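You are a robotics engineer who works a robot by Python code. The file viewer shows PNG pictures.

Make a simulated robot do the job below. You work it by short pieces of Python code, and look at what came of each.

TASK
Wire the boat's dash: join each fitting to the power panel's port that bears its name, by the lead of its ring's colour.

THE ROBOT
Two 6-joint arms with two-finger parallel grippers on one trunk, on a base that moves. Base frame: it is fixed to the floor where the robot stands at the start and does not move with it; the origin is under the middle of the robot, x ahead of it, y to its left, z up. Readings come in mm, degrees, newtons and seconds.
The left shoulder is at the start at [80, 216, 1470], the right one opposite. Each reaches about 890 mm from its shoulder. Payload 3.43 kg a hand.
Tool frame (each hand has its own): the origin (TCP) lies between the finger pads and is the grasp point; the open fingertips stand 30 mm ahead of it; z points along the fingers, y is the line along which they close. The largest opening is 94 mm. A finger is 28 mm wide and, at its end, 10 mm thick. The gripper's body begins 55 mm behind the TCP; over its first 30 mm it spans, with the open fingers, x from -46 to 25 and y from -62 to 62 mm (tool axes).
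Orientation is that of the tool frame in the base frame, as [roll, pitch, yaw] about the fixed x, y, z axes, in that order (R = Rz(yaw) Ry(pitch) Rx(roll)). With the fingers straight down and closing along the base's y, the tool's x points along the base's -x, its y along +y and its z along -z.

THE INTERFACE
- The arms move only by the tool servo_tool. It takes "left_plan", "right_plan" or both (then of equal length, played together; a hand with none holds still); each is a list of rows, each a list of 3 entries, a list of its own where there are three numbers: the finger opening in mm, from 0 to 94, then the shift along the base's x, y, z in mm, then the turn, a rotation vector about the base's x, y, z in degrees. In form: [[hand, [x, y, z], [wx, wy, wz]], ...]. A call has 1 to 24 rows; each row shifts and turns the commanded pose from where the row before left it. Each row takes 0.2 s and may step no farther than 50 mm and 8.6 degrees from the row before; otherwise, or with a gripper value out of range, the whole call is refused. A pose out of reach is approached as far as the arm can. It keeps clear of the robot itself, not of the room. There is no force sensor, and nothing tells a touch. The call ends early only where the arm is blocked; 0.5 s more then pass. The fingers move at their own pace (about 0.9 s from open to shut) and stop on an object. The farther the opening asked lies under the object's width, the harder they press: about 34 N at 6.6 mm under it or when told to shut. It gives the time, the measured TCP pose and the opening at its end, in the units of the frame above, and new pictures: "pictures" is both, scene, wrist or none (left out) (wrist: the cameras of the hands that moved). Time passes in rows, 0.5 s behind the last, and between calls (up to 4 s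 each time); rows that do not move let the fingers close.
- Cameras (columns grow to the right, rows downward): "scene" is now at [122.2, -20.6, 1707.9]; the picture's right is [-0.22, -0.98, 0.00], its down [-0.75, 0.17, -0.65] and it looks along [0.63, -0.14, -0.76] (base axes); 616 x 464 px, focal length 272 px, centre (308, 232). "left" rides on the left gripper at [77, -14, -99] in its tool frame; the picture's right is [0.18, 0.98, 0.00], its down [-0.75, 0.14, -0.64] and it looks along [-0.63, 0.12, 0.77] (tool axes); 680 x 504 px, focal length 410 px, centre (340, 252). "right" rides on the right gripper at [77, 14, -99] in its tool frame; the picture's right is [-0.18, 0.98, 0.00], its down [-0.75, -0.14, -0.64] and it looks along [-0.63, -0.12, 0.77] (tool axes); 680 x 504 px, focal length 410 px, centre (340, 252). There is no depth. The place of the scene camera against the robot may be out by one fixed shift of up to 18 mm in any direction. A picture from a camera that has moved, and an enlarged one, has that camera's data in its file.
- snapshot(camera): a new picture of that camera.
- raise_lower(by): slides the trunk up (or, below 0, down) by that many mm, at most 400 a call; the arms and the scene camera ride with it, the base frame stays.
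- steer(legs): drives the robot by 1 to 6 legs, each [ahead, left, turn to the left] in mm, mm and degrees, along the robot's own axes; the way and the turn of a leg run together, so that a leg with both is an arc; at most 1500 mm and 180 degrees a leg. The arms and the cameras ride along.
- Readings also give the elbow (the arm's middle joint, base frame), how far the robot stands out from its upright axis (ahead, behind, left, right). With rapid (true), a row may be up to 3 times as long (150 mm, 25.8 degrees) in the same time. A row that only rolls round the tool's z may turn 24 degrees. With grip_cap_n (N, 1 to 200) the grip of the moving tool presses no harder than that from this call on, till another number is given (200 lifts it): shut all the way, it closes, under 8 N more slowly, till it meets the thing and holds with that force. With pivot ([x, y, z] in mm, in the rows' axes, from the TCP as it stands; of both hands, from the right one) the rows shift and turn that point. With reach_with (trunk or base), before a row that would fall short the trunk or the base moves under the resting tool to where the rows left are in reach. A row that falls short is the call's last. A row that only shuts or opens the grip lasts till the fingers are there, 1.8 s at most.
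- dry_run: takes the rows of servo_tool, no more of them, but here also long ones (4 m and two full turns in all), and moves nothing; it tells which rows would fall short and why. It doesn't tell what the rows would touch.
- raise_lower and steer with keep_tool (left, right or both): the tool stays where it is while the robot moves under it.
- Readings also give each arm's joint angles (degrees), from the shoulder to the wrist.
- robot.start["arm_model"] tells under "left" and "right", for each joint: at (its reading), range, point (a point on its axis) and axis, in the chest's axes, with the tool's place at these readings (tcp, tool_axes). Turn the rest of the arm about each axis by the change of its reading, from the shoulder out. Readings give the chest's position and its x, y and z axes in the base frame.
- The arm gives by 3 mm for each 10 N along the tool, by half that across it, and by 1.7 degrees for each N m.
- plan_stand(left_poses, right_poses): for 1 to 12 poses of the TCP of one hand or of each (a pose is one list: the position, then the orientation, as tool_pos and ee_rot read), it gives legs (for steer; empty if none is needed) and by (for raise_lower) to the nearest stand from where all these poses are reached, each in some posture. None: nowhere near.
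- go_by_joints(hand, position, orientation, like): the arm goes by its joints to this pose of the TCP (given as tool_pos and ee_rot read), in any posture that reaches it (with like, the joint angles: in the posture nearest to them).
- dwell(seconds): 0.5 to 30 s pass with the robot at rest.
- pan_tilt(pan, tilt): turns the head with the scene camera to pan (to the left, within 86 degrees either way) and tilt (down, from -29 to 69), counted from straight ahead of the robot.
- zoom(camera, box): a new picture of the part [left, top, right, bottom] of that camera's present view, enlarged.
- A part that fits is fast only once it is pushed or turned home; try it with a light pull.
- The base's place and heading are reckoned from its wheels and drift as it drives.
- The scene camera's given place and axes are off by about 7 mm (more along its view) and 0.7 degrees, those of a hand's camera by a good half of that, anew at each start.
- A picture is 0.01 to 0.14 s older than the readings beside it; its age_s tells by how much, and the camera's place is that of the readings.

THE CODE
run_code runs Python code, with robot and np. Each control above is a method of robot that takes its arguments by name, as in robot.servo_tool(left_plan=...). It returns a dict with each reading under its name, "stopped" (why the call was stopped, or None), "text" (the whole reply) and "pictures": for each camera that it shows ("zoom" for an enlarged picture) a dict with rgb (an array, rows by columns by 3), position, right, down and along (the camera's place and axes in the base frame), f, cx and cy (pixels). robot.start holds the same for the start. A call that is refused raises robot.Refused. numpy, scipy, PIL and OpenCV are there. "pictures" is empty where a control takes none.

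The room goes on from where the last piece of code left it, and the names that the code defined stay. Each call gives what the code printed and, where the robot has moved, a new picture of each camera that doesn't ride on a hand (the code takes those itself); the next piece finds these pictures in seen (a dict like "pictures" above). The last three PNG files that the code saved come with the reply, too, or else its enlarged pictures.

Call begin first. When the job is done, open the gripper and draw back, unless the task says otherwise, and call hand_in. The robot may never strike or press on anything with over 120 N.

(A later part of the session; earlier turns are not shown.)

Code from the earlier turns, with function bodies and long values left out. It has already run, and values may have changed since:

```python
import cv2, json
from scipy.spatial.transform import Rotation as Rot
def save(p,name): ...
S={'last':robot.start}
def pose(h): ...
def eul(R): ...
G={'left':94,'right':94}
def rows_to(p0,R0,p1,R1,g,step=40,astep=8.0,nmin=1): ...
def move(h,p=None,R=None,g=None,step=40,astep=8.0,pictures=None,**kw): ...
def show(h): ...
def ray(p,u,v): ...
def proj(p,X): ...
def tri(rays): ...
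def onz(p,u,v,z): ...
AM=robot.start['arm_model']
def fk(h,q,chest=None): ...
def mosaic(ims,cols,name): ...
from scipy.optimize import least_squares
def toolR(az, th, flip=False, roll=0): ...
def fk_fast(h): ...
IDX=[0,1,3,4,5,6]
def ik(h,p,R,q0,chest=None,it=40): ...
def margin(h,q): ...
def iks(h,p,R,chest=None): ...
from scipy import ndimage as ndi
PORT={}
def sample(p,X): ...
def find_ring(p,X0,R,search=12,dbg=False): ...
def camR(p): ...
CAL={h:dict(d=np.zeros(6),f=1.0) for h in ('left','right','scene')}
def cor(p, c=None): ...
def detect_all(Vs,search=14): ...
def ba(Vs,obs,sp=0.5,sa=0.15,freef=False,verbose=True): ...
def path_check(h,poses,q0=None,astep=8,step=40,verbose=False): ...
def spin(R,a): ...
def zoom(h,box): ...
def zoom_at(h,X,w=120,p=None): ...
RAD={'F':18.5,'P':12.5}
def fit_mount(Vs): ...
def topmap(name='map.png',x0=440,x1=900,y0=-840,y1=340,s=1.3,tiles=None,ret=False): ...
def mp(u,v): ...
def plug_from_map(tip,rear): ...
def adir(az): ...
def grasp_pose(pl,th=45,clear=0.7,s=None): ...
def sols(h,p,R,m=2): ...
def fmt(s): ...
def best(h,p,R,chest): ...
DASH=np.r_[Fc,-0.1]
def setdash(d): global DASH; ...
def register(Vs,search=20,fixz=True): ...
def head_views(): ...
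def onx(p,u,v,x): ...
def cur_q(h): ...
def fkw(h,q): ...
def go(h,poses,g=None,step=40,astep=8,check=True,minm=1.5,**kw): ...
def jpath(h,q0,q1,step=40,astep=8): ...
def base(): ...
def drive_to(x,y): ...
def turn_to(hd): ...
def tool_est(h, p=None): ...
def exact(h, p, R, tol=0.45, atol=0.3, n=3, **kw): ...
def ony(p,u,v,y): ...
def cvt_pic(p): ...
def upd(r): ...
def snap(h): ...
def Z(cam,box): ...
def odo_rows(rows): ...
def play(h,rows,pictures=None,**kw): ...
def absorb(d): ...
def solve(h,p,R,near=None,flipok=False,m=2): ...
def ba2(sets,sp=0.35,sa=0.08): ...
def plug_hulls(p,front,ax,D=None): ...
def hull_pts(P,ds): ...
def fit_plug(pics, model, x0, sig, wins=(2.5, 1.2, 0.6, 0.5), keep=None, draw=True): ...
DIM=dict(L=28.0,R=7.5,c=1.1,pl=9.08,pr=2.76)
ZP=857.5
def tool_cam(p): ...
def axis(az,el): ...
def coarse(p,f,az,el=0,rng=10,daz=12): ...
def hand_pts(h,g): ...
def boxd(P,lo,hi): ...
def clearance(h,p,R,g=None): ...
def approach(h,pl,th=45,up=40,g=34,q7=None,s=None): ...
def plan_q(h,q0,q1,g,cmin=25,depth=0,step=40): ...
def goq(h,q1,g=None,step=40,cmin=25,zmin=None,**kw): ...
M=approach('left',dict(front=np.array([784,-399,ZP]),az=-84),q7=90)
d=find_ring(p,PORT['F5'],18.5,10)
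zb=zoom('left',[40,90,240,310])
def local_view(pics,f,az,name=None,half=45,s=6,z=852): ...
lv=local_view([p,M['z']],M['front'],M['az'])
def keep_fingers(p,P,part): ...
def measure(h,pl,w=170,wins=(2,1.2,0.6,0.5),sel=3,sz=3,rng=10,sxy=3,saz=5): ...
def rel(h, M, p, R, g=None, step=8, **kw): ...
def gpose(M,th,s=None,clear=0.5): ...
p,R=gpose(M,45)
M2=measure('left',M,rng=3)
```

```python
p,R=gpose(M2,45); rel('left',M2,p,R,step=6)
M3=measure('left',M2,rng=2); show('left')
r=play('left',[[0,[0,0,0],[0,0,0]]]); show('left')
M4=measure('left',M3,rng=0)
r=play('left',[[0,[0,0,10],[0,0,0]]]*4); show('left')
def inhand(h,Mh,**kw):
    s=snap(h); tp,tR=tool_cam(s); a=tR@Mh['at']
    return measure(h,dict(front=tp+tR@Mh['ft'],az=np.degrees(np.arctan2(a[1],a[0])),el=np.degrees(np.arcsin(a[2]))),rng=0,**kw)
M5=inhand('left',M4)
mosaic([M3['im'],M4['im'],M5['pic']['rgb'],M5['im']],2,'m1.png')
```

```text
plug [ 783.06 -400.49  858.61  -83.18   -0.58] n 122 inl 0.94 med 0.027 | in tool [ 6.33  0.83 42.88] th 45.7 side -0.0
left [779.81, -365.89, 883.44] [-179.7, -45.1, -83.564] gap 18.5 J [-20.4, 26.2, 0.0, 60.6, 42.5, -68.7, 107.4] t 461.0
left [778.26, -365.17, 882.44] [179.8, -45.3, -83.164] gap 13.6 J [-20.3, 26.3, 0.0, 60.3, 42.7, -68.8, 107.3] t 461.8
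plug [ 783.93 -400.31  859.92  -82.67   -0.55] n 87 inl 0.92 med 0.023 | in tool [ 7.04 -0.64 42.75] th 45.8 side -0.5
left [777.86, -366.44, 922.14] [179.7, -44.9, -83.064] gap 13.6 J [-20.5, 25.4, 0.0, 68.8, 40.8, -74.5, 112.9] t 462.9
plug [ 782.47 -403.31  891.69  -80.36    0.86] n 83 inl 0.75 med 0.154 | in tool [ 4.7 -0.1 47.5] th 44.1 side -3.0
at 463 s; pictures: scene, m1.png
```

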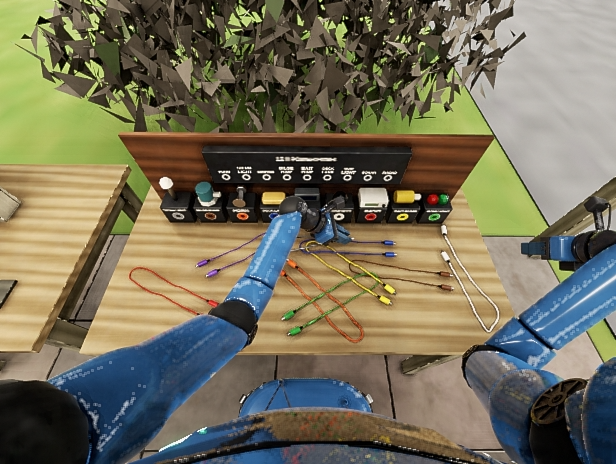

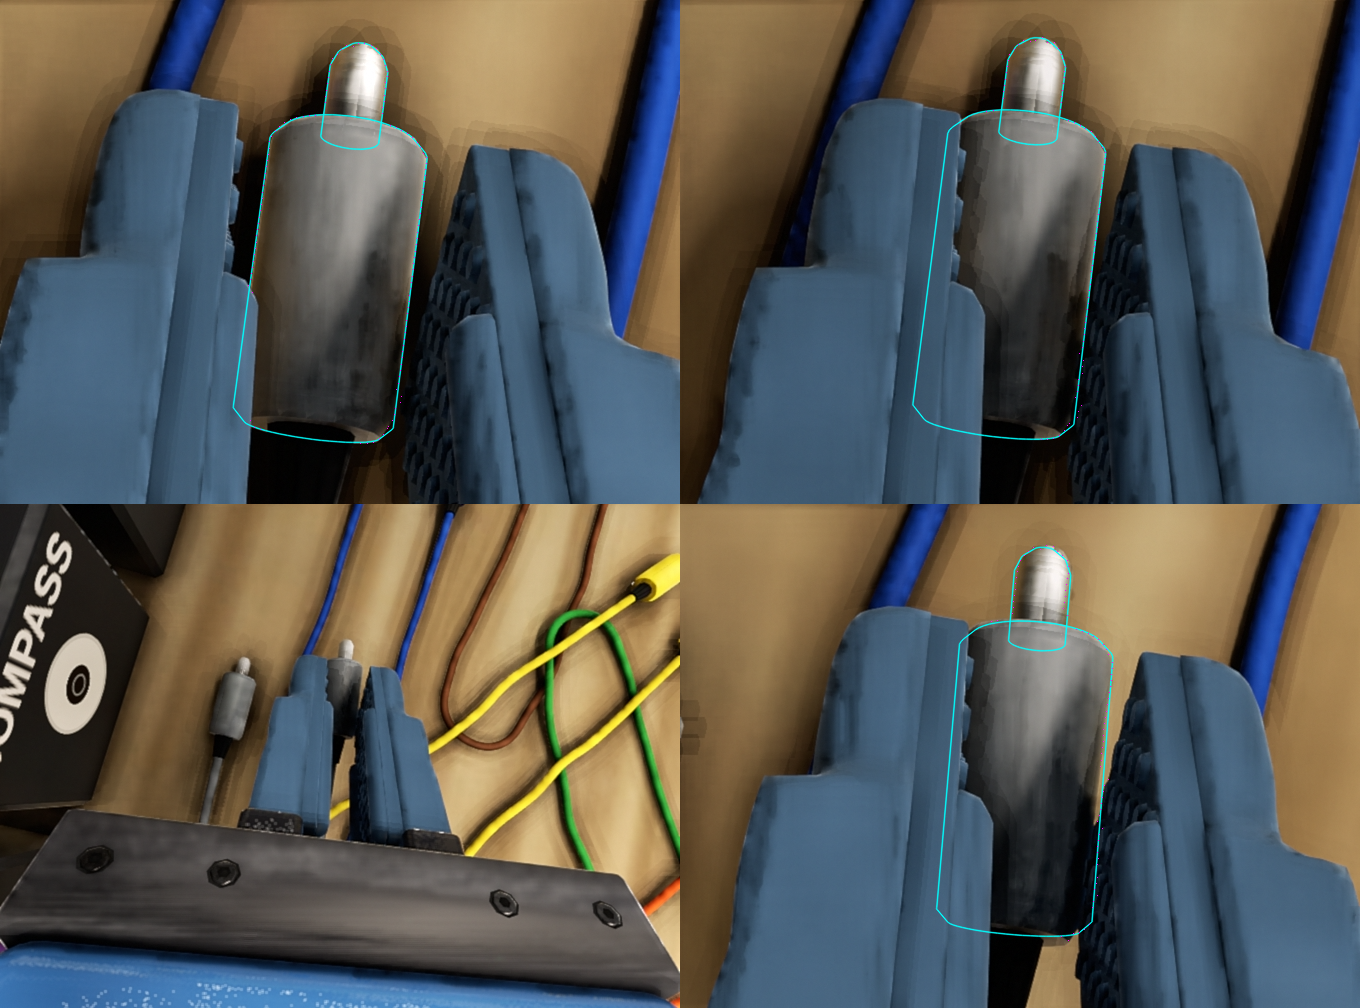

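```python
HELD={'left':dict(ft=(M3['ft']+M4['ft'])/2*[1,0,1]+[0,M4['ft'][1],0],at=M4['at'],th=45,ref=M5['z'])}
ps=[([760,-370,1050],toolR(-80,45,True)),([720,-340,1200],toolR(-70,60,True))]
print(path_check('left',ps,verbose=True)); go('left',ps,step=20)
z=zoom('scene',[150,190,470,350])
q=solve('left',[720,-300,1510],toolR(-50,95,True)); print(q)
```

```text
[-22.  25.   0.  93.  37. -90. 131.] 25
[-19.  23.   0. 120.  43. -94. 152.] 20
(np.float64(20.36669775800283), array([-18.82,  22.58,   0.  , 120.  ,  42.61, -93.87, 151.63]))
Traceback (most recent call last):
  File "code68", line 6, in <module>
    q=solve('left',[720,-300,1510],toolR(-50,95,True)); print(q)
  File "code58", line 8, in solve
    if not s: raise Exception('no ik')
              ^^^^^^^^^^^^^^^^^^^^^^^^
Exception: no ik
at 466 s; pictures: scene, 372_zoom.png
```

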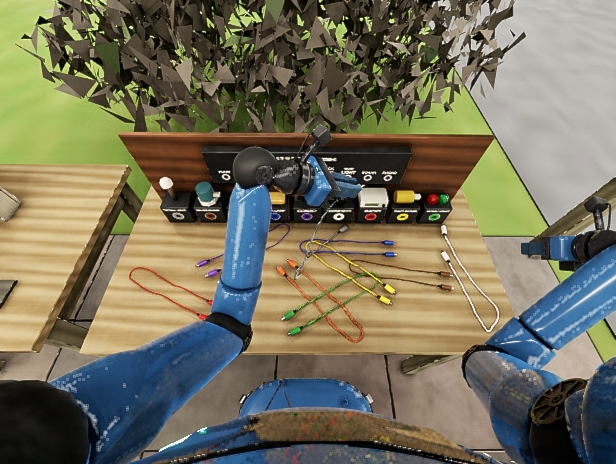

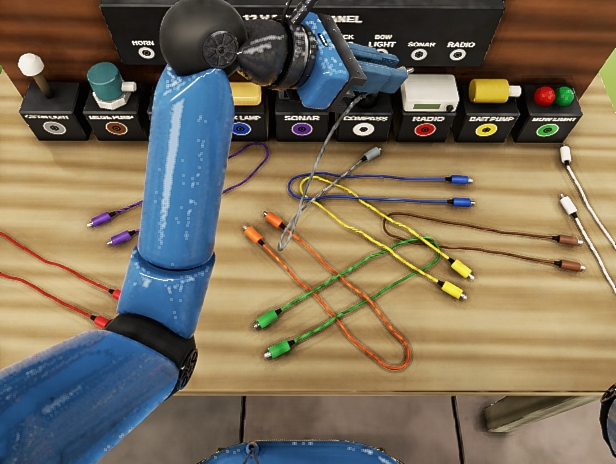

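```python
def ik_free(h,p,q0,th=None,az=None,wq=0.004):
    # position exact, posture near q0
    q0=np.array(q0,float); r=np.array(AM[h]['range'])
    def res(x):
        q=q0.copy(); q[IDX]=x; P,R=fkw(h,q); e=[*(P-p)]
        if th is not None: e.append(np.degrees(np.arccos(-R[2,2]))-th)
        if az is not None: e.append((np.degrees(np.arctan2(R[1,2],R[0,2]))-az+180)%360-180)
        return np.r_[e,(x-q0[IDX])*wq*np.array([1,1,1,10,3,10])]
    x=least_squares(res,np.clip(q0[IDX],r[IDX,0]+6,r[IDX,1]-6),bounds=(r[IDX,0]+5,r[IDX,1]-5)).x; q=q0.copy(); q[IDX]=x
    P,R=fkw(h,q); print('q',np.round(q),'P',np.round(P),'tilt',round(np.degrees(np.arccos(-R[2,2]))),'az',round(np.degrees(np.arctan2(R[1,2],R[0,2]))))
    return q
q1=ik_free('left',np.array([720,-270,1500]),[-20,50,0,130,20,-90,155],th=95)
q2=ik_free('left',np.array([750,255,1500]),[30,50,0,130,20,-90,155],th=95)
goq('left',q1,step=20); z1=snap('scene')
r=upd(robot.pan_tilt(pan=15,tilt=50))
goq('left',q2,step=15); r=upd(robot.dwell(seconds=4))
mosaic([z1['rgb']],1,'m1.png')
```

```text
q [-19.  45.   0. 140.  20. -89. 155.] P [ 720. -270. 1500.] tilt 95 az -39
q [ 40.  46.   0. 128.  20. -79. 155.] P [ 750.  255. 1500.] tilt 95 az 20
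at 487 s; pictures: scene, m1.png
```

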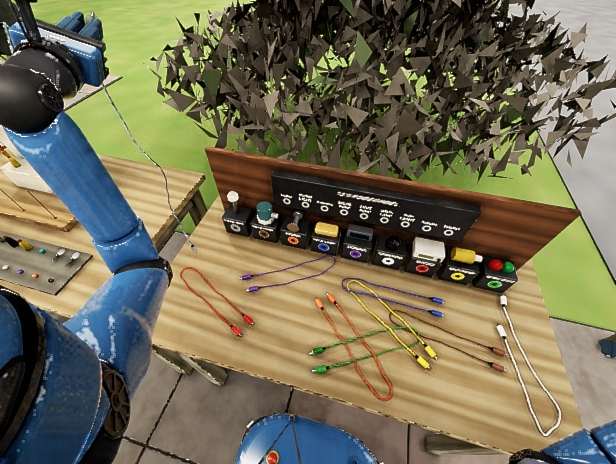

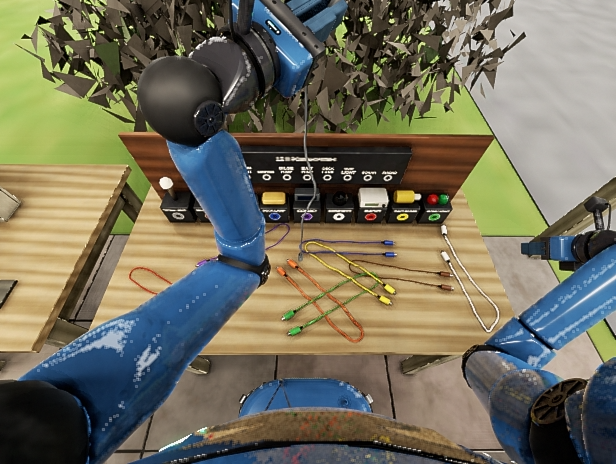

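```python
g=cor(snap('scene')); print(ony(g,196,253,250))
def lay(h,pts,q0=None,step=12,q7=150):
    q=cur_q(h); qs=[]
    for p,th in pts:
        q0=q.copy(); q0[6]=q7; q=ik_free(h,np.array(p,float),q0,th=th); qs.append(q)
    return qs
def runq(h,qs,step=12):
    ps=[];q=cur_q(h)
    for qn in qs:
        s=jpath(h,q,qn,step,5); ps+=s if not ps else s[1:]; q=qn
    cl=np.array([clearance(h,a,b) for a,b in ps]); assert cl.min()>min(8,cl[0]-1),np.round(cl)
    rows=[[G[h],(b[0]-a[0]).tolist(),Rot.from_matrix(b[1]@a[1].T).as_rotvec(degrees=True).tolist()] for a,b in zip(ps,ps[1:])]
    return play(h,rows)
def ins_pose(h,port,back,roll=0,Mh=None):
    Mh=Mh or HELD[h]; at=Mh['at']; th=np.degrees(np.arctan2(at[2],at[0]))
    R=toolR(DASH[3],th,True,roll); a=R@at; tgt=adir(DASH[3]); w=np.cross(a,tgt); R=Rot.from_rotvec(w).as_matrix()@R
    return PORT[port]-tgt*back-R@Mh['ft'],R
qs=lay('left',[([750,260,1440],90),([650,265,1330],80),([560,250,1220],70),([570,185,1120],55),([680,172,1000],48)])
p,R=ins_pose('left','F0',50); qs.append(solve('left',p,R,qs[-1])); print(qs[-1])
runq('left',qs[:3]); z1=snap('scene'); runq('left',qs[3:]); show('left')
a=snap('left'); mosaic([z1['rgb'],a['rgb']],2,'m1.png')
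```

```text
[727.29 250.   898.83]
q [ 40.  39.   0. 129.  20. -79. 150.] P [ 750.  260. 1440.] tilt 90 az 21
q [ 52.  22.   0. 142.  29. -86. 150.] P [ 650.  265. 1330.] tilt 80 az 23
q [ 72.   7.   0. 142.  56. -94. 150.] P [ 560.  250. 1220.] tilt 70 az 10
q [  65.    1.    0.  136.   55. -106.  150.] P [ 570.  185. 1120.] tilt 55 az -10
q [  48.   16.    0.   96.   51. -109.  150.] P [ 680.  172. 1000.] tilt 48 az -48
[ 31.54  10.07   0.    89.77  25.8  -61.44 143.24]
left [788.84, 172.54, 914.64] [179.8, -46.0, -0.464] gap 13.6 J [31.6, 9.9, 0.0, 89.6, 26.1, -60.9, 143.2] t 505.0
at 505 s; pictures: scene, m1.png
```

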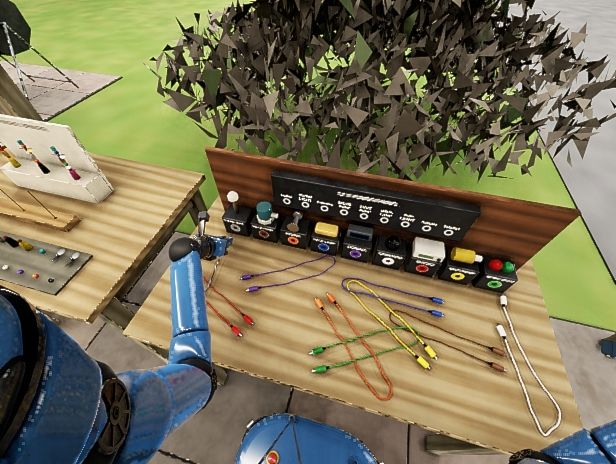

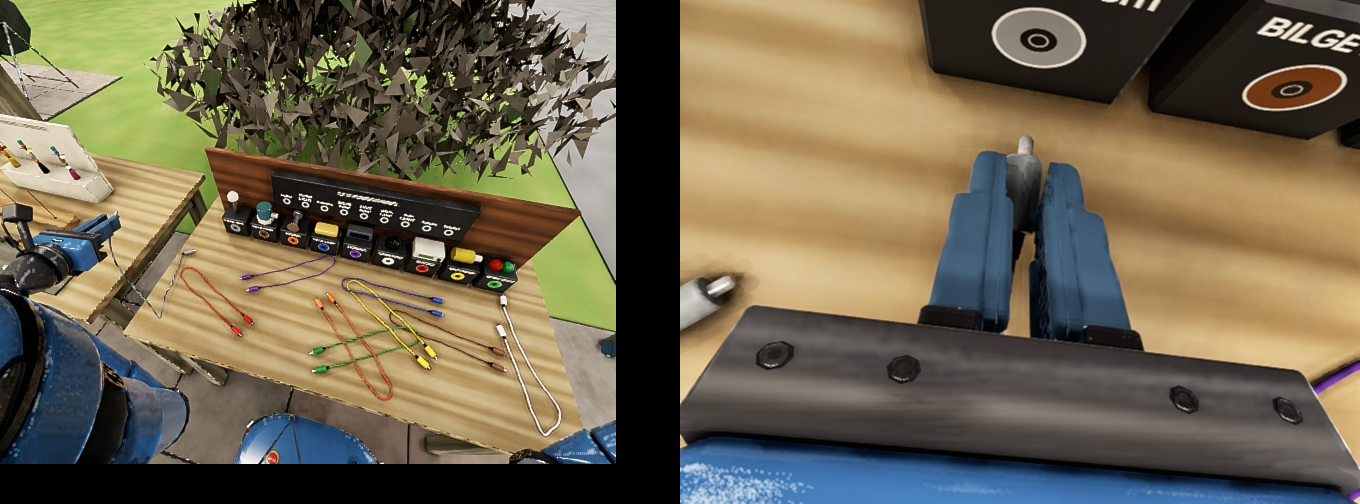

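```python
def ring_fine(p,X0,R,mask=None):
    X0=np.array(X0,float); c=np.zeros(2); A=np.linspace(0,2*np.pi,120,endpoint=False); Rr=R
    M=np.c_[np.ones(120),np.cos(A),np.sin(A),np.cos(2*A),np.sin(2*A)]; prev=np.full(120,R)
    for win in (2.5,1.2,0.8):
        rs=np.arange(-win,win,0.04); rad=prev[:,None]+rs[None]
        X=X0+np.stack([0*rad,c[0]+np.cos(A)[:,None]*rad,c[1]+np.sin(A)[:,None]*rad],-1)
        Pp=sample(p,X); ok=Pp.min((1,2))>=0; Pp=Pp.min(-1)
        D=-ndi.gaussian_filter1d(Pp,5,axis=1,order=1,mode='nearest'); k=D.argmax(1); st=D.max(1)
        ok&=(st>0.4*np.percentile(st,75))&(k>2)&(k<len(rs)-3)
        if mask is not None: ok&=mask(proj(p,X[:,len(rs)//2]))
        if ok.sum()<30: return None
        e=prev+np.array([np.sum(rs[max(0,kk-8):kk+9]*np.maximum(D[a,max(0,kk-8):kk+9],0)**2)/(1e-9+np.sum(np.maximum(D[a,max(0,kk-8):kk+9],0)**2)) for a,kk in enumerate(k)])
        w=ok.copy()
        for _ in range(4):
            co=np.linalg.lstsq(np.r_[M[w],[[0,0,0,0.5,0],[0,0,0,0,0.5]]],np.r_[e[w],0,0],rcond=None)[0]; res=e-M@co; w=ok&(np.abs(res)<max(0.1,2.5*np.std(res[w])))
        c=c+co[1:3]; prev=co[0]+M[:,3:]@co[3:]
    return dict(X=X0+[0,c[0],c[1]],Ry=co[0]+co[3],Rz=co[0]-co[3],n=int(w.sum()),rms=float(np.std(res[w])))
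def see_port(h,k,p=None,w=130):
    p=p or cor(snap(h)); z=zoom_at(h,PORT[k],w,p)
    d=find_ring(z,PORT[k],RAD[k[0]],6); X0=d['X'] if d else PORT[k]
    d=ring_fine(z,X0,RAD[k[0]]); d['z']=z; return d
def two(h,a,b):
    da,db=see_port(h,a),see_port(h,b); sp=np.linalg.norm(da['X']-db['X']); s=np.linalg.norm(PORT[a]-PORT[b])/sp
    for k,d in ((a,da),(b,db)): print(k,d['X']-PORT[k],'Ry',round(d['Ry'],3),'Rz',round(d['Rz'],3),d['n'],round(d['rms'],3),'true Ry',round(d['Ry']*s,3))
    print('scale',s); return da,db
da,db=two('left','F0','F1')
M5=inhand('left',HELD['left'],wins=(0.8,0.5,0.4),sxy=1,sz=1.5,saz=1,sel=1)
r=play('left',[[0,[8,0,0],[0,0,0]]]*3)
dc,dd=two('left','F0','F1')
M6=inhand('left',HELD['left'],wins=(0.8,0.5,0.4),sxy=1,sz=1.5,saz=1,sel=1)
mosaic([da['z']['rgb'],M5['im'],dc['z']['rgb'],M6['im']],2,'m1.png')
```

```text
F0 [0.   1.26 0.53] Ry 18.16 Rz 18.193 117 0.041 true Ry 18.143
F1 [0.   1.16 0.84] Ry 18.078 Rz 18.125 120 0.04 true Ry 18.061
scale 0.9990665231786158
plug [825.83 173.53 891.91  -0.51   1.25] n 87 inl 0.91 med 0.06 | in tool [ 6.79 -0.46 43.41] th 44.9 side 0.0
F0 [ 0.   -1.05 -3.9 ] Ry 18.471 Rz 18.583 120 0.042 true Ry 18.805
F1 [0.   1.02 1.95] Ry 17.985 Rz 18.035 118 0.039 true Ry 18.31
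scale 1.0180627250720529
plug [849.1  174.12 892.29  -0.38   1.54] n 86 inl 0.9 med 0.073 | in tool [ 6.65 -0.44 43.78] th 44.6 side -0.1
at 506 s; pictures: scene, m1.png
```

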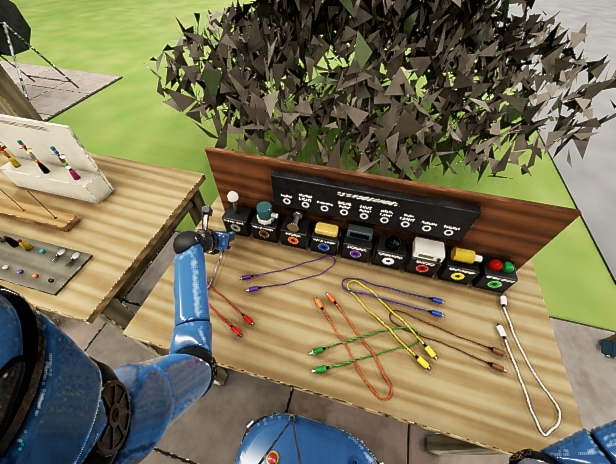

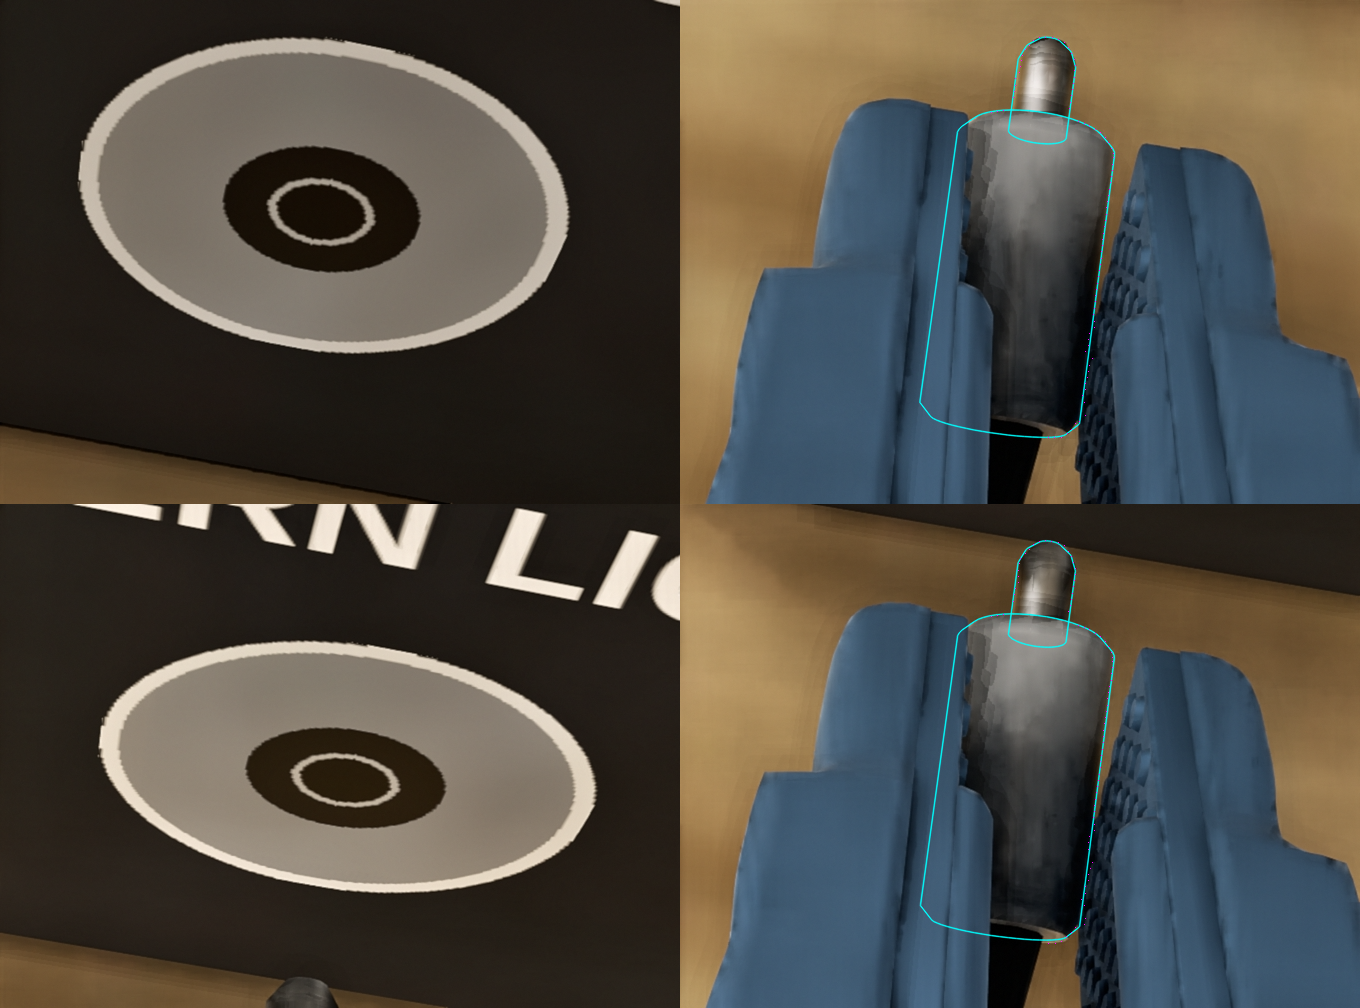

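```python
for d in (da,db,dc,dd): print(d['z']['raw']['position'],d['z']['raw']['along'],d['z']['age_s'])
for i in range(3):
    d=see_port('left','F0'); print(d['z']['raw']['position'],d['X']-PORT['F0'],d['Ry'],d['Rz'])
for i in range(4):
    r=upd(robot.dwell(seconds=0.5)); d=see_port('left','F0'); print('dw',r['left_tool_pos'],d['z']['raw']['position'],d['X']-PORT['F0'],round(d['Ry'],3),round(d['Rz'],3))
```

```text
[ 771.33  188.45 1041.94] [ 0.11 -0.12 -0.99] 0.114
[ 771.33  188.45 1041.94] [ 0.11 -0.12 -0.99] 0.114
[ 793.38  188.23 1040.54] [ 0.11 -0.12 -0.99] 0.105
[ 794.34  189.06 1042.64] [ 0.11 -0.12 -0.99] 0.125
[ 794.34  189.06 1042.64] [0.   0.54 1.47] 18.06952876647366 18.125248781608477
[ 794.34  189.06 1042.64] [0.   0.54 1.47] 18.06963235220655 18.125577841973158
[ 794.34  189.06 1042.64] [0.   0.54 1.47] 18.069938487981638 18.12515236193002
dw [811.94, 174.24, 915.34] [ 794.35  189.16 1042.64] [0.   0.49 1.63] 18.041 18.106
dw [811.94, 174.24, 915.34] [ 794.35  189.16 1042.64] [0.   0.53 1.73] 18.028 18.102
dw [811.95, 174.34, 915.34] [ 794.35  189.16 1042.64] [0.   0.52 1.69] 18.033 18.095
dw [811.95, 174.34, 915.34] [ 794.35  189.16 1042.64] [0.   0.52 1.68] 18.031 18.098
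at 508 s; pictures: scene, 416_zoom.png, 419_zoom.png, 422_zoom.png
```

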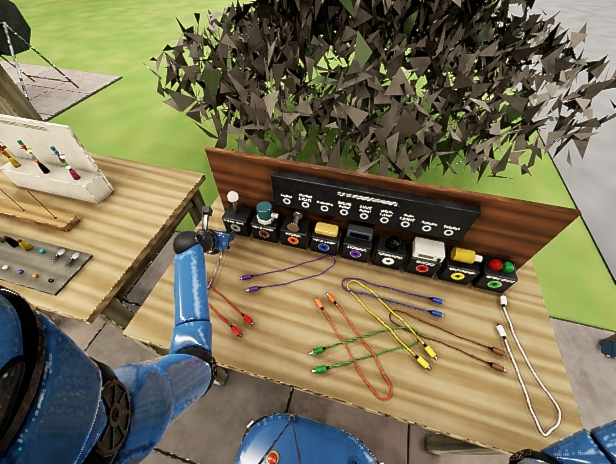

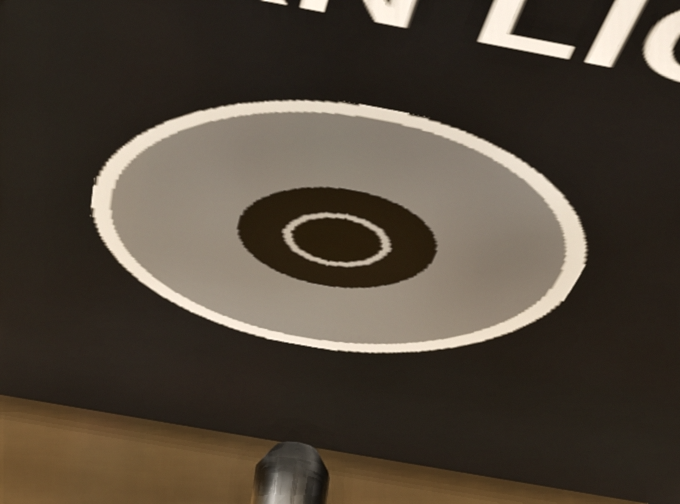

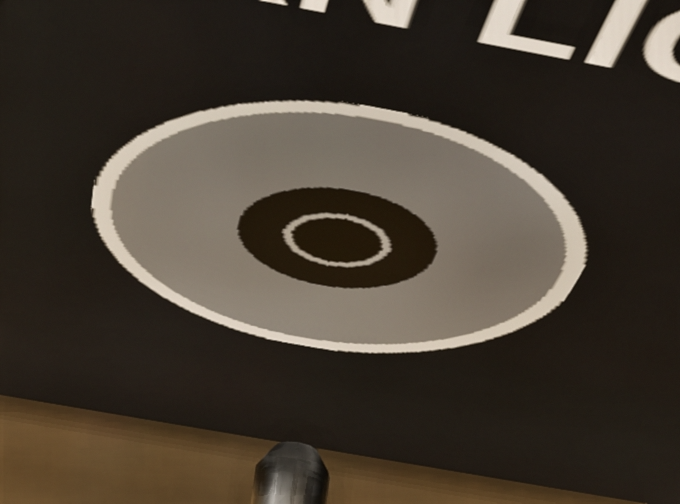

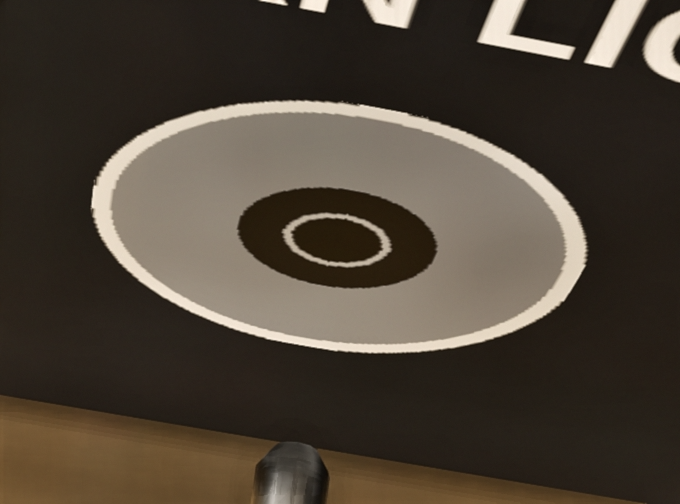

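```python
da,db=two('left','F0','F1')
RT={'F':18.10,'P':12.2}
def hand_mask(z,h,Mh):
    tp,tR=tool_cam(z); g=S['last'][h+'_finger_gap']; Hs=[]
    for sy in (1,-1):
        B=np.array([[x,sy*y,zz] for x in (-15,15.3) for y in (g/2-1.2,g/2+12) for zz in (10,31)]+[[x,sy*y,zz] for x in (-15,15.3) for y in (g/2-1.2,g/2+22) for zz in (-55,17)])
        Hs.append(cv2.convexHull(proj(z,B@tR.T+tp).astype(np.float32)))
    if Mh is not None: Hs+=[cv2.convexHull(a.astype(np.float32)) for a in plug_hulls(z,tp+tR@Mh['ft'],tR@Mh['at'])]
    return lambda P:np.array([all(cv2.pointPolygonTest(H_,(float(a),float(b)),True)<-9 for H_ in Hs) for a,b in P])
def port_rel(h,k,Mh=None,guess=None,quiet=False):
    Mh=Mh or HELD[h]; p=cor(snap(h)); z=zoom_at(h,PORT[k],140,p); tp,tR=tool_cam(z); f=tp+tR@Mh['ft']; mask=hand_mask(z,h,Mh)
    best=None
    cands=[PORT[k]+[0,dy,dz] for dy in (0,-1.5,1.5) for dz in (0,-2,2,-4,4,-6,6,-8.5,8.5)]
    d0=find_ring(z,PORT[k],RAD[k[0]],9)
    if d0: cands=[d0['X']]+cands
    for X0 in cands:
        d=ring_fine(z,X0,RT[k[0]],mask)
        if d is None or abs(d['Ry']/RT[k[0]]-1)>0.1 or abs(d['Rz']/d['Ry']-1)>0.04: continue
        d['q']=d['n']*(d['rms']<0.1)
        if best is None or d['q']>best['q']: best=d
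        if d['q']>95: break
    if best is None: print('no ring'); return dict(v=None,z=z,pic=p)
    X=z['position']+(best['X']-z['position'])*RT[k[0]]/best['Ry']; v=X-f; a=tR@Mh['at']
    if not quiet: print(k,'port-plug',v,'port dev',X-PORT[k],'n',best['n'],'rms',round(best['rms'],3),'Rz/Ry',round(best['Rz']/best['Ry'],3),'axis az/el',round(np.degrees(np.arctan2(a[1],a[0])),1),round(np.degrees(np.arcsin(a[2])),1))
    return dict(v=v,X=X,z=z,pic=p,a=a,n=best['n'],tp=tp,tR=tR)
def shift(h,d,w=(0,0,0),n=None,g=None,**kw):
    d=np.array(d,float); w=np.array(w,float); n=n or int(max(1,np.ceil(np.linalg.norm(d)/8)))
    return play(h,[[G[h] if g is None else g,d/n,w/n]]*n,**kw)
HELD['left'].update(ft=np.array([6.75,-0.5,43.15]),at=np.array([np.cos(np.radians(45.3)),-0.003,np.sin(np.radians(45.3))]))
o=port_rel('left','F0')
for i in range(2):
    shift('left',o['v']-[12.5,0,0]); o=port_rel('left','F0')
zs=zoom_at('scene',PORT['F0'],60)
mosaic([o['z']['rgb'],zs['rgb']],2,'m1.png')
```

```text
F0 [0.   0.52 1.68] Ry 18.031 Rz 18.098 118 0.039 true Ry 18.153
F1 [0.   1.25 2.18] Ry 17.945 Rz 18.012 119 0.04 true Ry 18.066
scale 1.0067506209725658
F0 port-plug [25.11 -1.28  0.82] port dev [0.29 0.47 1.13] n 120 rms 0.041 Rz/Ry 1.004 axis az/el -0.3 0.8
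F0 port-plug [11.74  0.49  0.07] port dev [-0.35  0.15  0.35] n 110 rms 0.037 Rz/Ry 1.008 axis az/el -0.2 0.8
F0 port-plug [12.41  0.15  0.29] port dev [-1.72  1.59 -0.51] n 108 rms 0.038 Rz/Ry 1.005 axis az/el -0.2 0.8
at 510 s; pictures: scene, m1.png
```

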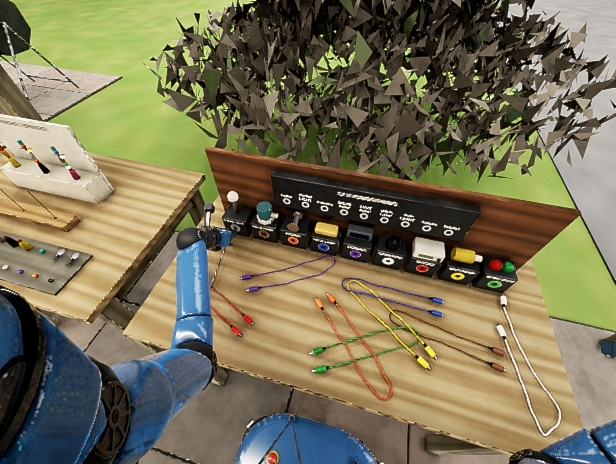

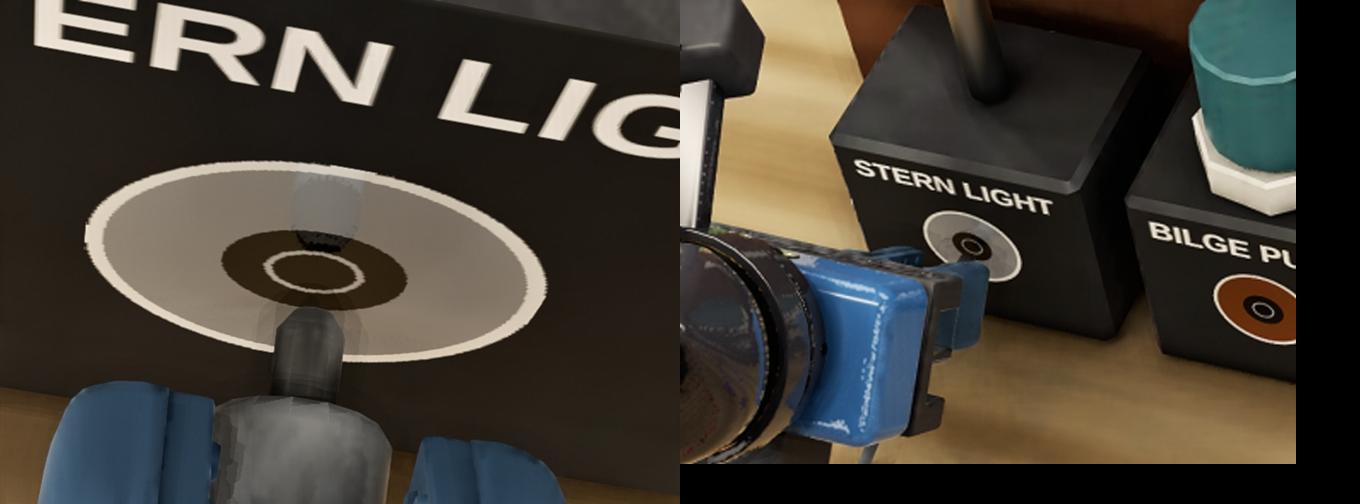

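```python
ims=[]
for dx in (6,4,2.5,2):
    r=shift('left',[dx,0,0],n=2); o=port_rel('left','F0'); ims.append(o['z']['rgb']); print(r['left_tool_pos'],r['left_finger_gap'])
mosaic(ims,2,'m1.png')
```

```text
F0 port-plug [ 7.72 -0.21 -0.26] port dev [0.25 0.75 0.99] n 85 rms 0.037 Rz/Ry 1.005 axis az/el -0.2 0.9
[828.47, 172.65, 916.94] 13.6
F0 port-plug [ 5.78 -0.23 -0.39] port dev [ 0.14  0.09 -0.72] n 72 rms 0.039 Rz/Ry 1.014 axis az/el -0.2 0.5
[830.49, 171.59, 917.04] 13.6
F0 port-plug [ 4.42 -0.18 -0.24] port dev [-0.48 -0.52  0.75] n 62 rms 0.037 Rz/Ry 1.013 axis az/el -0.3 0.3
[831.65, 172.3, 917.04] 13.6
F0 port-plug [ 1.77 -0.19 -0.47] port dev [-0.31  0.37 -0.55] n 44 rms 0.027 Rz/Ry 1.008 axis az/el -0.2 0.3
[836.22, 173.05, 916.44] 13.6
at 514 s; pictures: scene, m1.png
```

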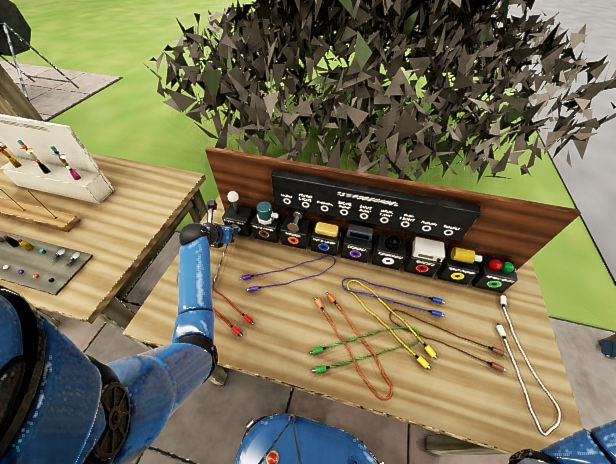

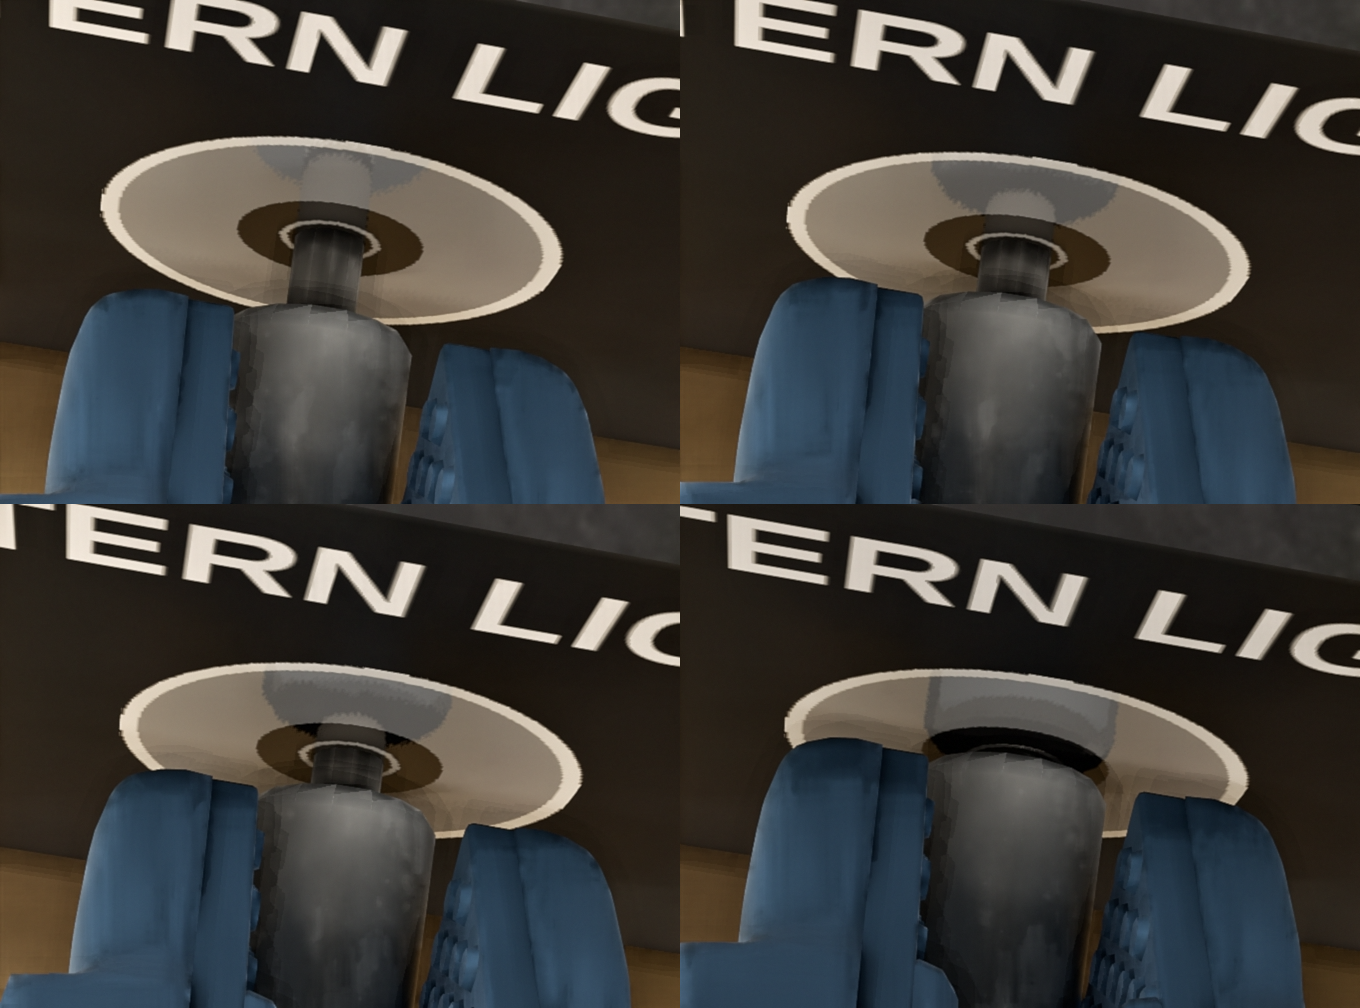

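```python
ims=[]
for dx in (2.5,2.5):
    r=shift('left',[dx,0,0],n=2); o=port_rel('left','F0'); ims.append(o['z']['rgb']); print(r['left_tool_pos'],r['left_finger_gap'])
mosaic(ims,2,'m1.png')
```

```text
F0 port-plug [ 0.74 -0.24 -1.02] port dev [-0.94  1.03 -0.53] n 36 rms 0.031 Rz/Ry 1.005 axis az/el -0.1 0.2
[835.3, 172.72, 916.34] 13.6
F0 port-plug [ 0.26 -0.19 -0.89] port dev [ 0.32  0.93 -1.04] n 33 rms 0.032 Rz/Ry 1.005 axis az/el -0.1 0.2
[835.8, 172.78, 916.34] 13.6
at 516 s; pictures: scene, m1.png
```

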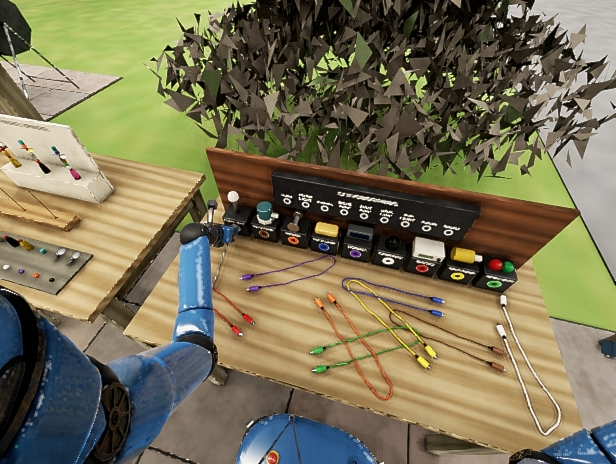

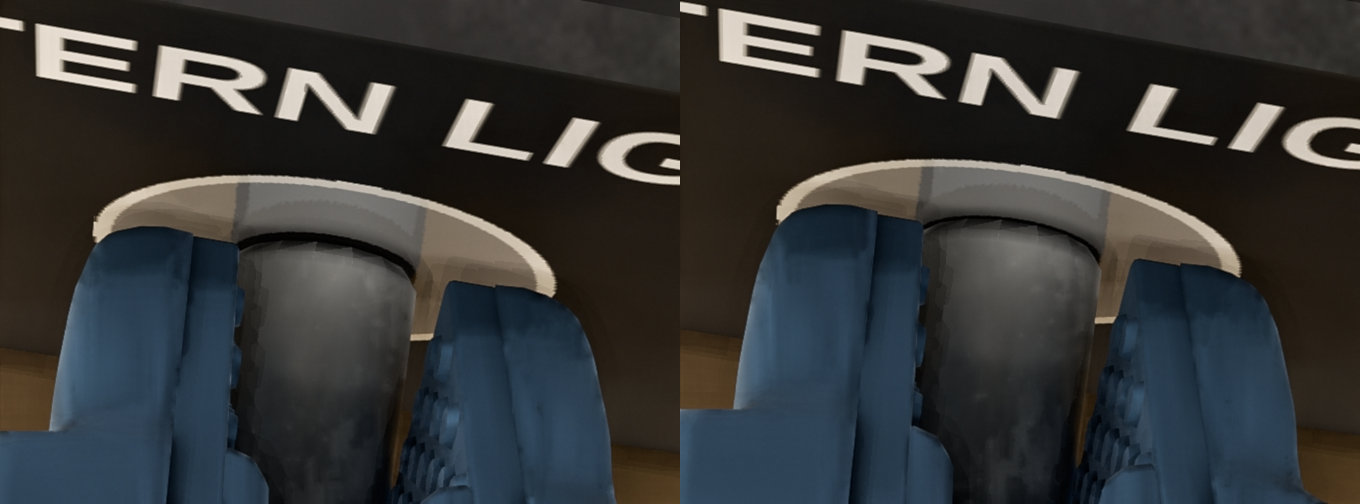

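```python
ims=[]
for dx in (-4,-3,-1.5,-1.5):
    r=shift('left',[dx,0,0],n=2); o=port_rel('left','F0'); ims.append(o['z']['rgb']); print(r['left_tool_pos'],r['left_finger_gap'])
mosaic(ims,2,'m1.png')
```

```text
F0 port-plug [ 0.13 -0.16 -0.63] port dev [-0.19  0.72 -1.23] n 33 rms 0.031 Rz/Ry 1.004 axis az/el -0.2 0.5
[835.7, 172.79, 916.14] 13.6
F0 port-plug [ 0.31 -0.22 -0.98] port dev [ 0.41  0.24 -0.76] n 33 rms 0.03 Rz/Ry 1.004 axis az/el -0.1 0.6
[835.6, 172.7, 916.04] 13.6
F0 port-plug [ 0.3  -0.19 -0.86] port dev [-1.01  0.63 -0.44] n 34 rms 0.032 Rz/Ry 1.006 axis az/el -0.2 0.7
[835.5, 172.8, 915.94] 13.6
F0 port-plug [ 0.3  -0.18 -0.83] port dev [-0.76  0.09 -0.27] n 34 rms 0.03 Rz/Ry 1.005 axis az/el -0.0 1.0
[835.3, 172.72, 915.84] 13.6
at 518 s; pictures: scene, m1.png
```

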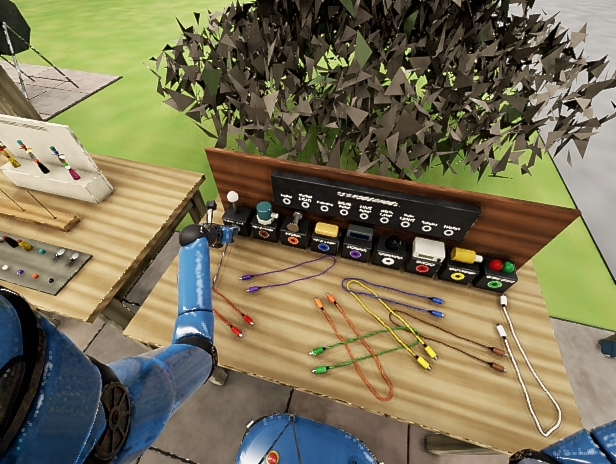

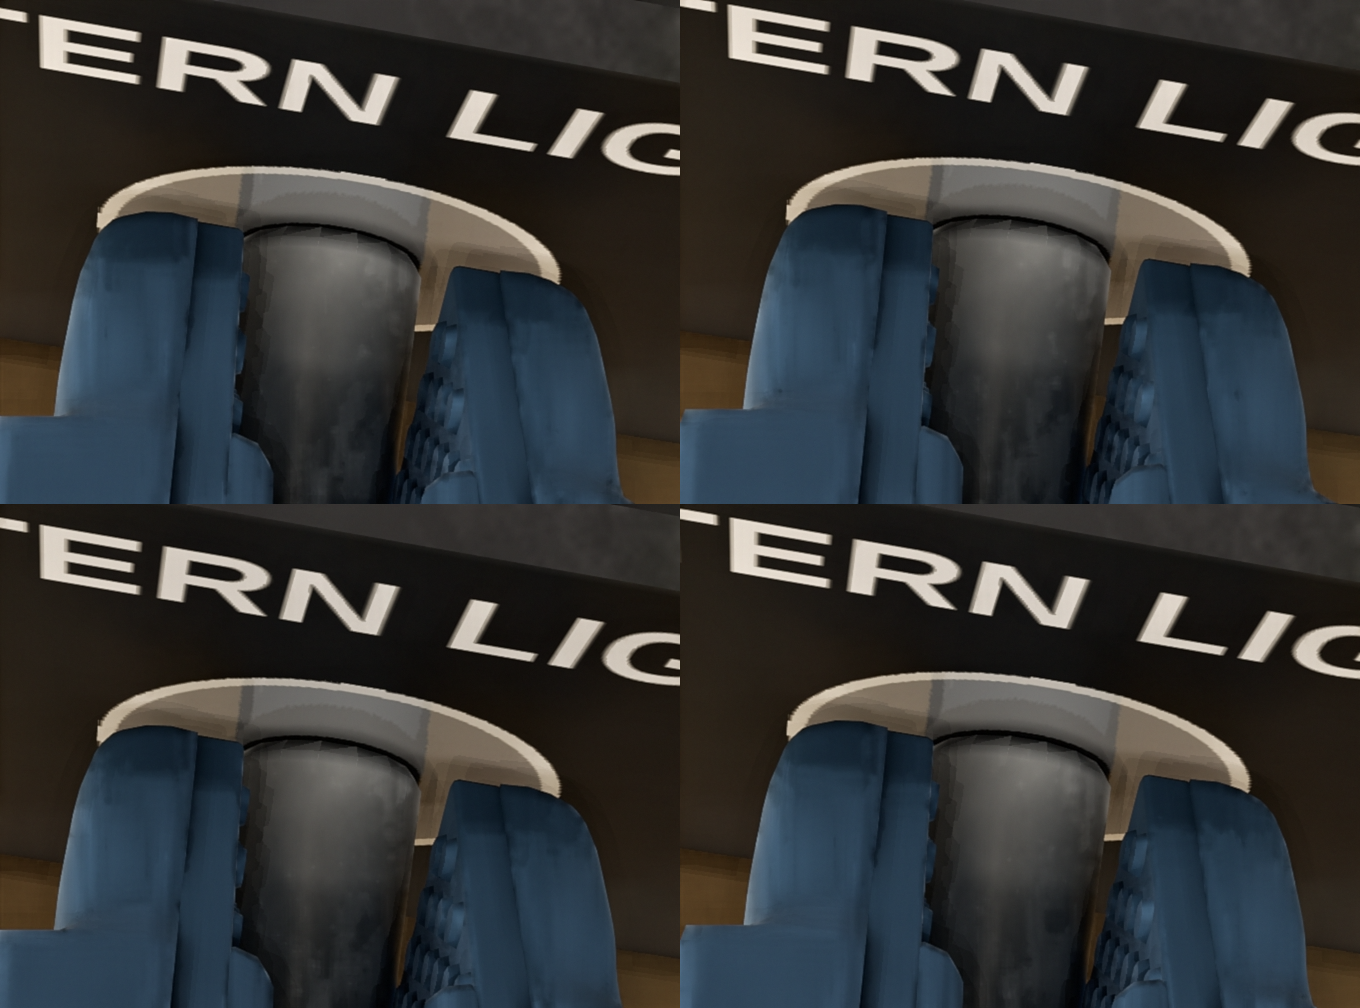

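```python
def mir(h,p,R):
    if h=='left': return np.array(p,float),R
    Mm=np.diag([1.,-1,1]); return np.array([p[0],-520-p[1],p[2]]),Mm@R@Mm
def park(h,q7=None):
    p,R=mir(h,[640,300,1100],toolR(0,32,True)); q=solve(h,p,R,[55,20,0,110,25,-110,140])
    if q7 is not None: q[6]=q7
    goq(h,q)
shift('left',[2.7,0,0]); shift('left',[0,0,0],g=28); shift('left',[-16,0,26]); a=cor(snap('left')); z=zoom_at('left',PORT['F0']-[15,0,0],200,a)
shift('left',[-40,0,60],n=3); park('left',60)
r=upd(robot.pan_tilt(pan=0,tilt=56)); mosaic([a['rgb'],z['rgb']],2,'m1.png'); m=topmap(y1=380)
```

```text
Traceback (most recent call last):
  File "code77", line 10, in <module>
    shift('left',[-40,0,60],n=3); park('left',60)
                                  ~~~~^^^^^^^^^^^
  File "code77", line 6, in park
    p,R=mir(h,[640,300,1100],toolR(0,32,True)); q=solve(h,p,R,[55,20,0,110,25,-110,140])
                                                  ~~~~~^^^^^^^^^^^^^^^^^^^^^^^^^^^^^^^^^
  File "code58", line 8, in solve
    if not s: raise Exception('no ik')
              ^^^^^^^^^^^^^^^^^^^^^^^^
Exception: no ik
at 522 s; pictures: scene, 476_zoom.png
```

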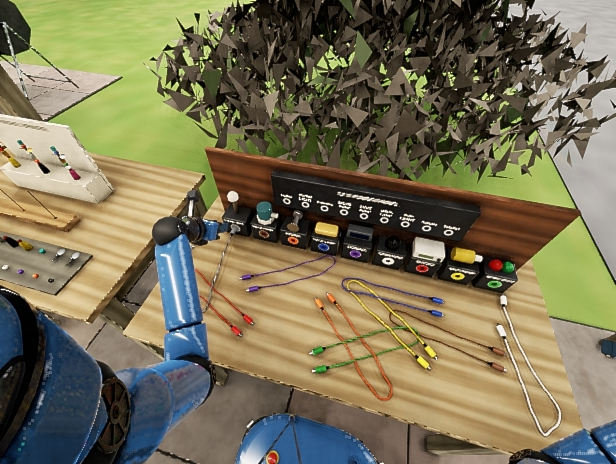

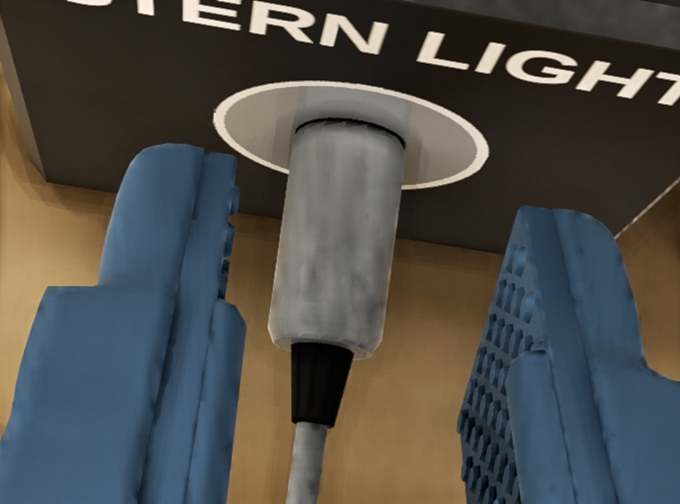

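```python
QP=[62,20,0,118,10,-100,90]
def park(h,q7=None):
    q=np.array(QP,float); q[6]=np.clip(cur_q(h)[6],-120,120) if q7 is None else q7
    goq(h,q)
print(fkw('left',QP)[0]); park('left'); park('right')
r=upd(robot.pan_tilt(pan=0,tilt=56))
def headfix():
    # small turn of the head camera that puts the visible rings on the map
    HV=head_views(); ob=detect_all(HV,10)
    def res(w):
        rr=[]
        for i,k,uv,_ in ob:
            q=cor(HV[i],dict(d=CAL['scene']['d']+np.r_[w[3:],w[:3]],f=1)); rr.append((proj(q,PORT[k])-uv)*272/q['f']/0.05)
        return np.r_[np.concatenate(rr),w[:3]/0.3,w[3:]/2]
    w=least_squares(res,np.zeros(6)).x; CAL['scene']['d']=CAL['scene']['d']+np.r_[w[3:],w[:3]]; return len(ob),w
print(headfix()); m=topmap(y1=380,y0=-880,s=1.2)
```

```text
[ 560.79  399.57 1115.13]
(25, array([-0.01, -0.01,  0.  , -0.83, -5.39,  3.05]))
at 527 s; pictures: scene, map.png
```

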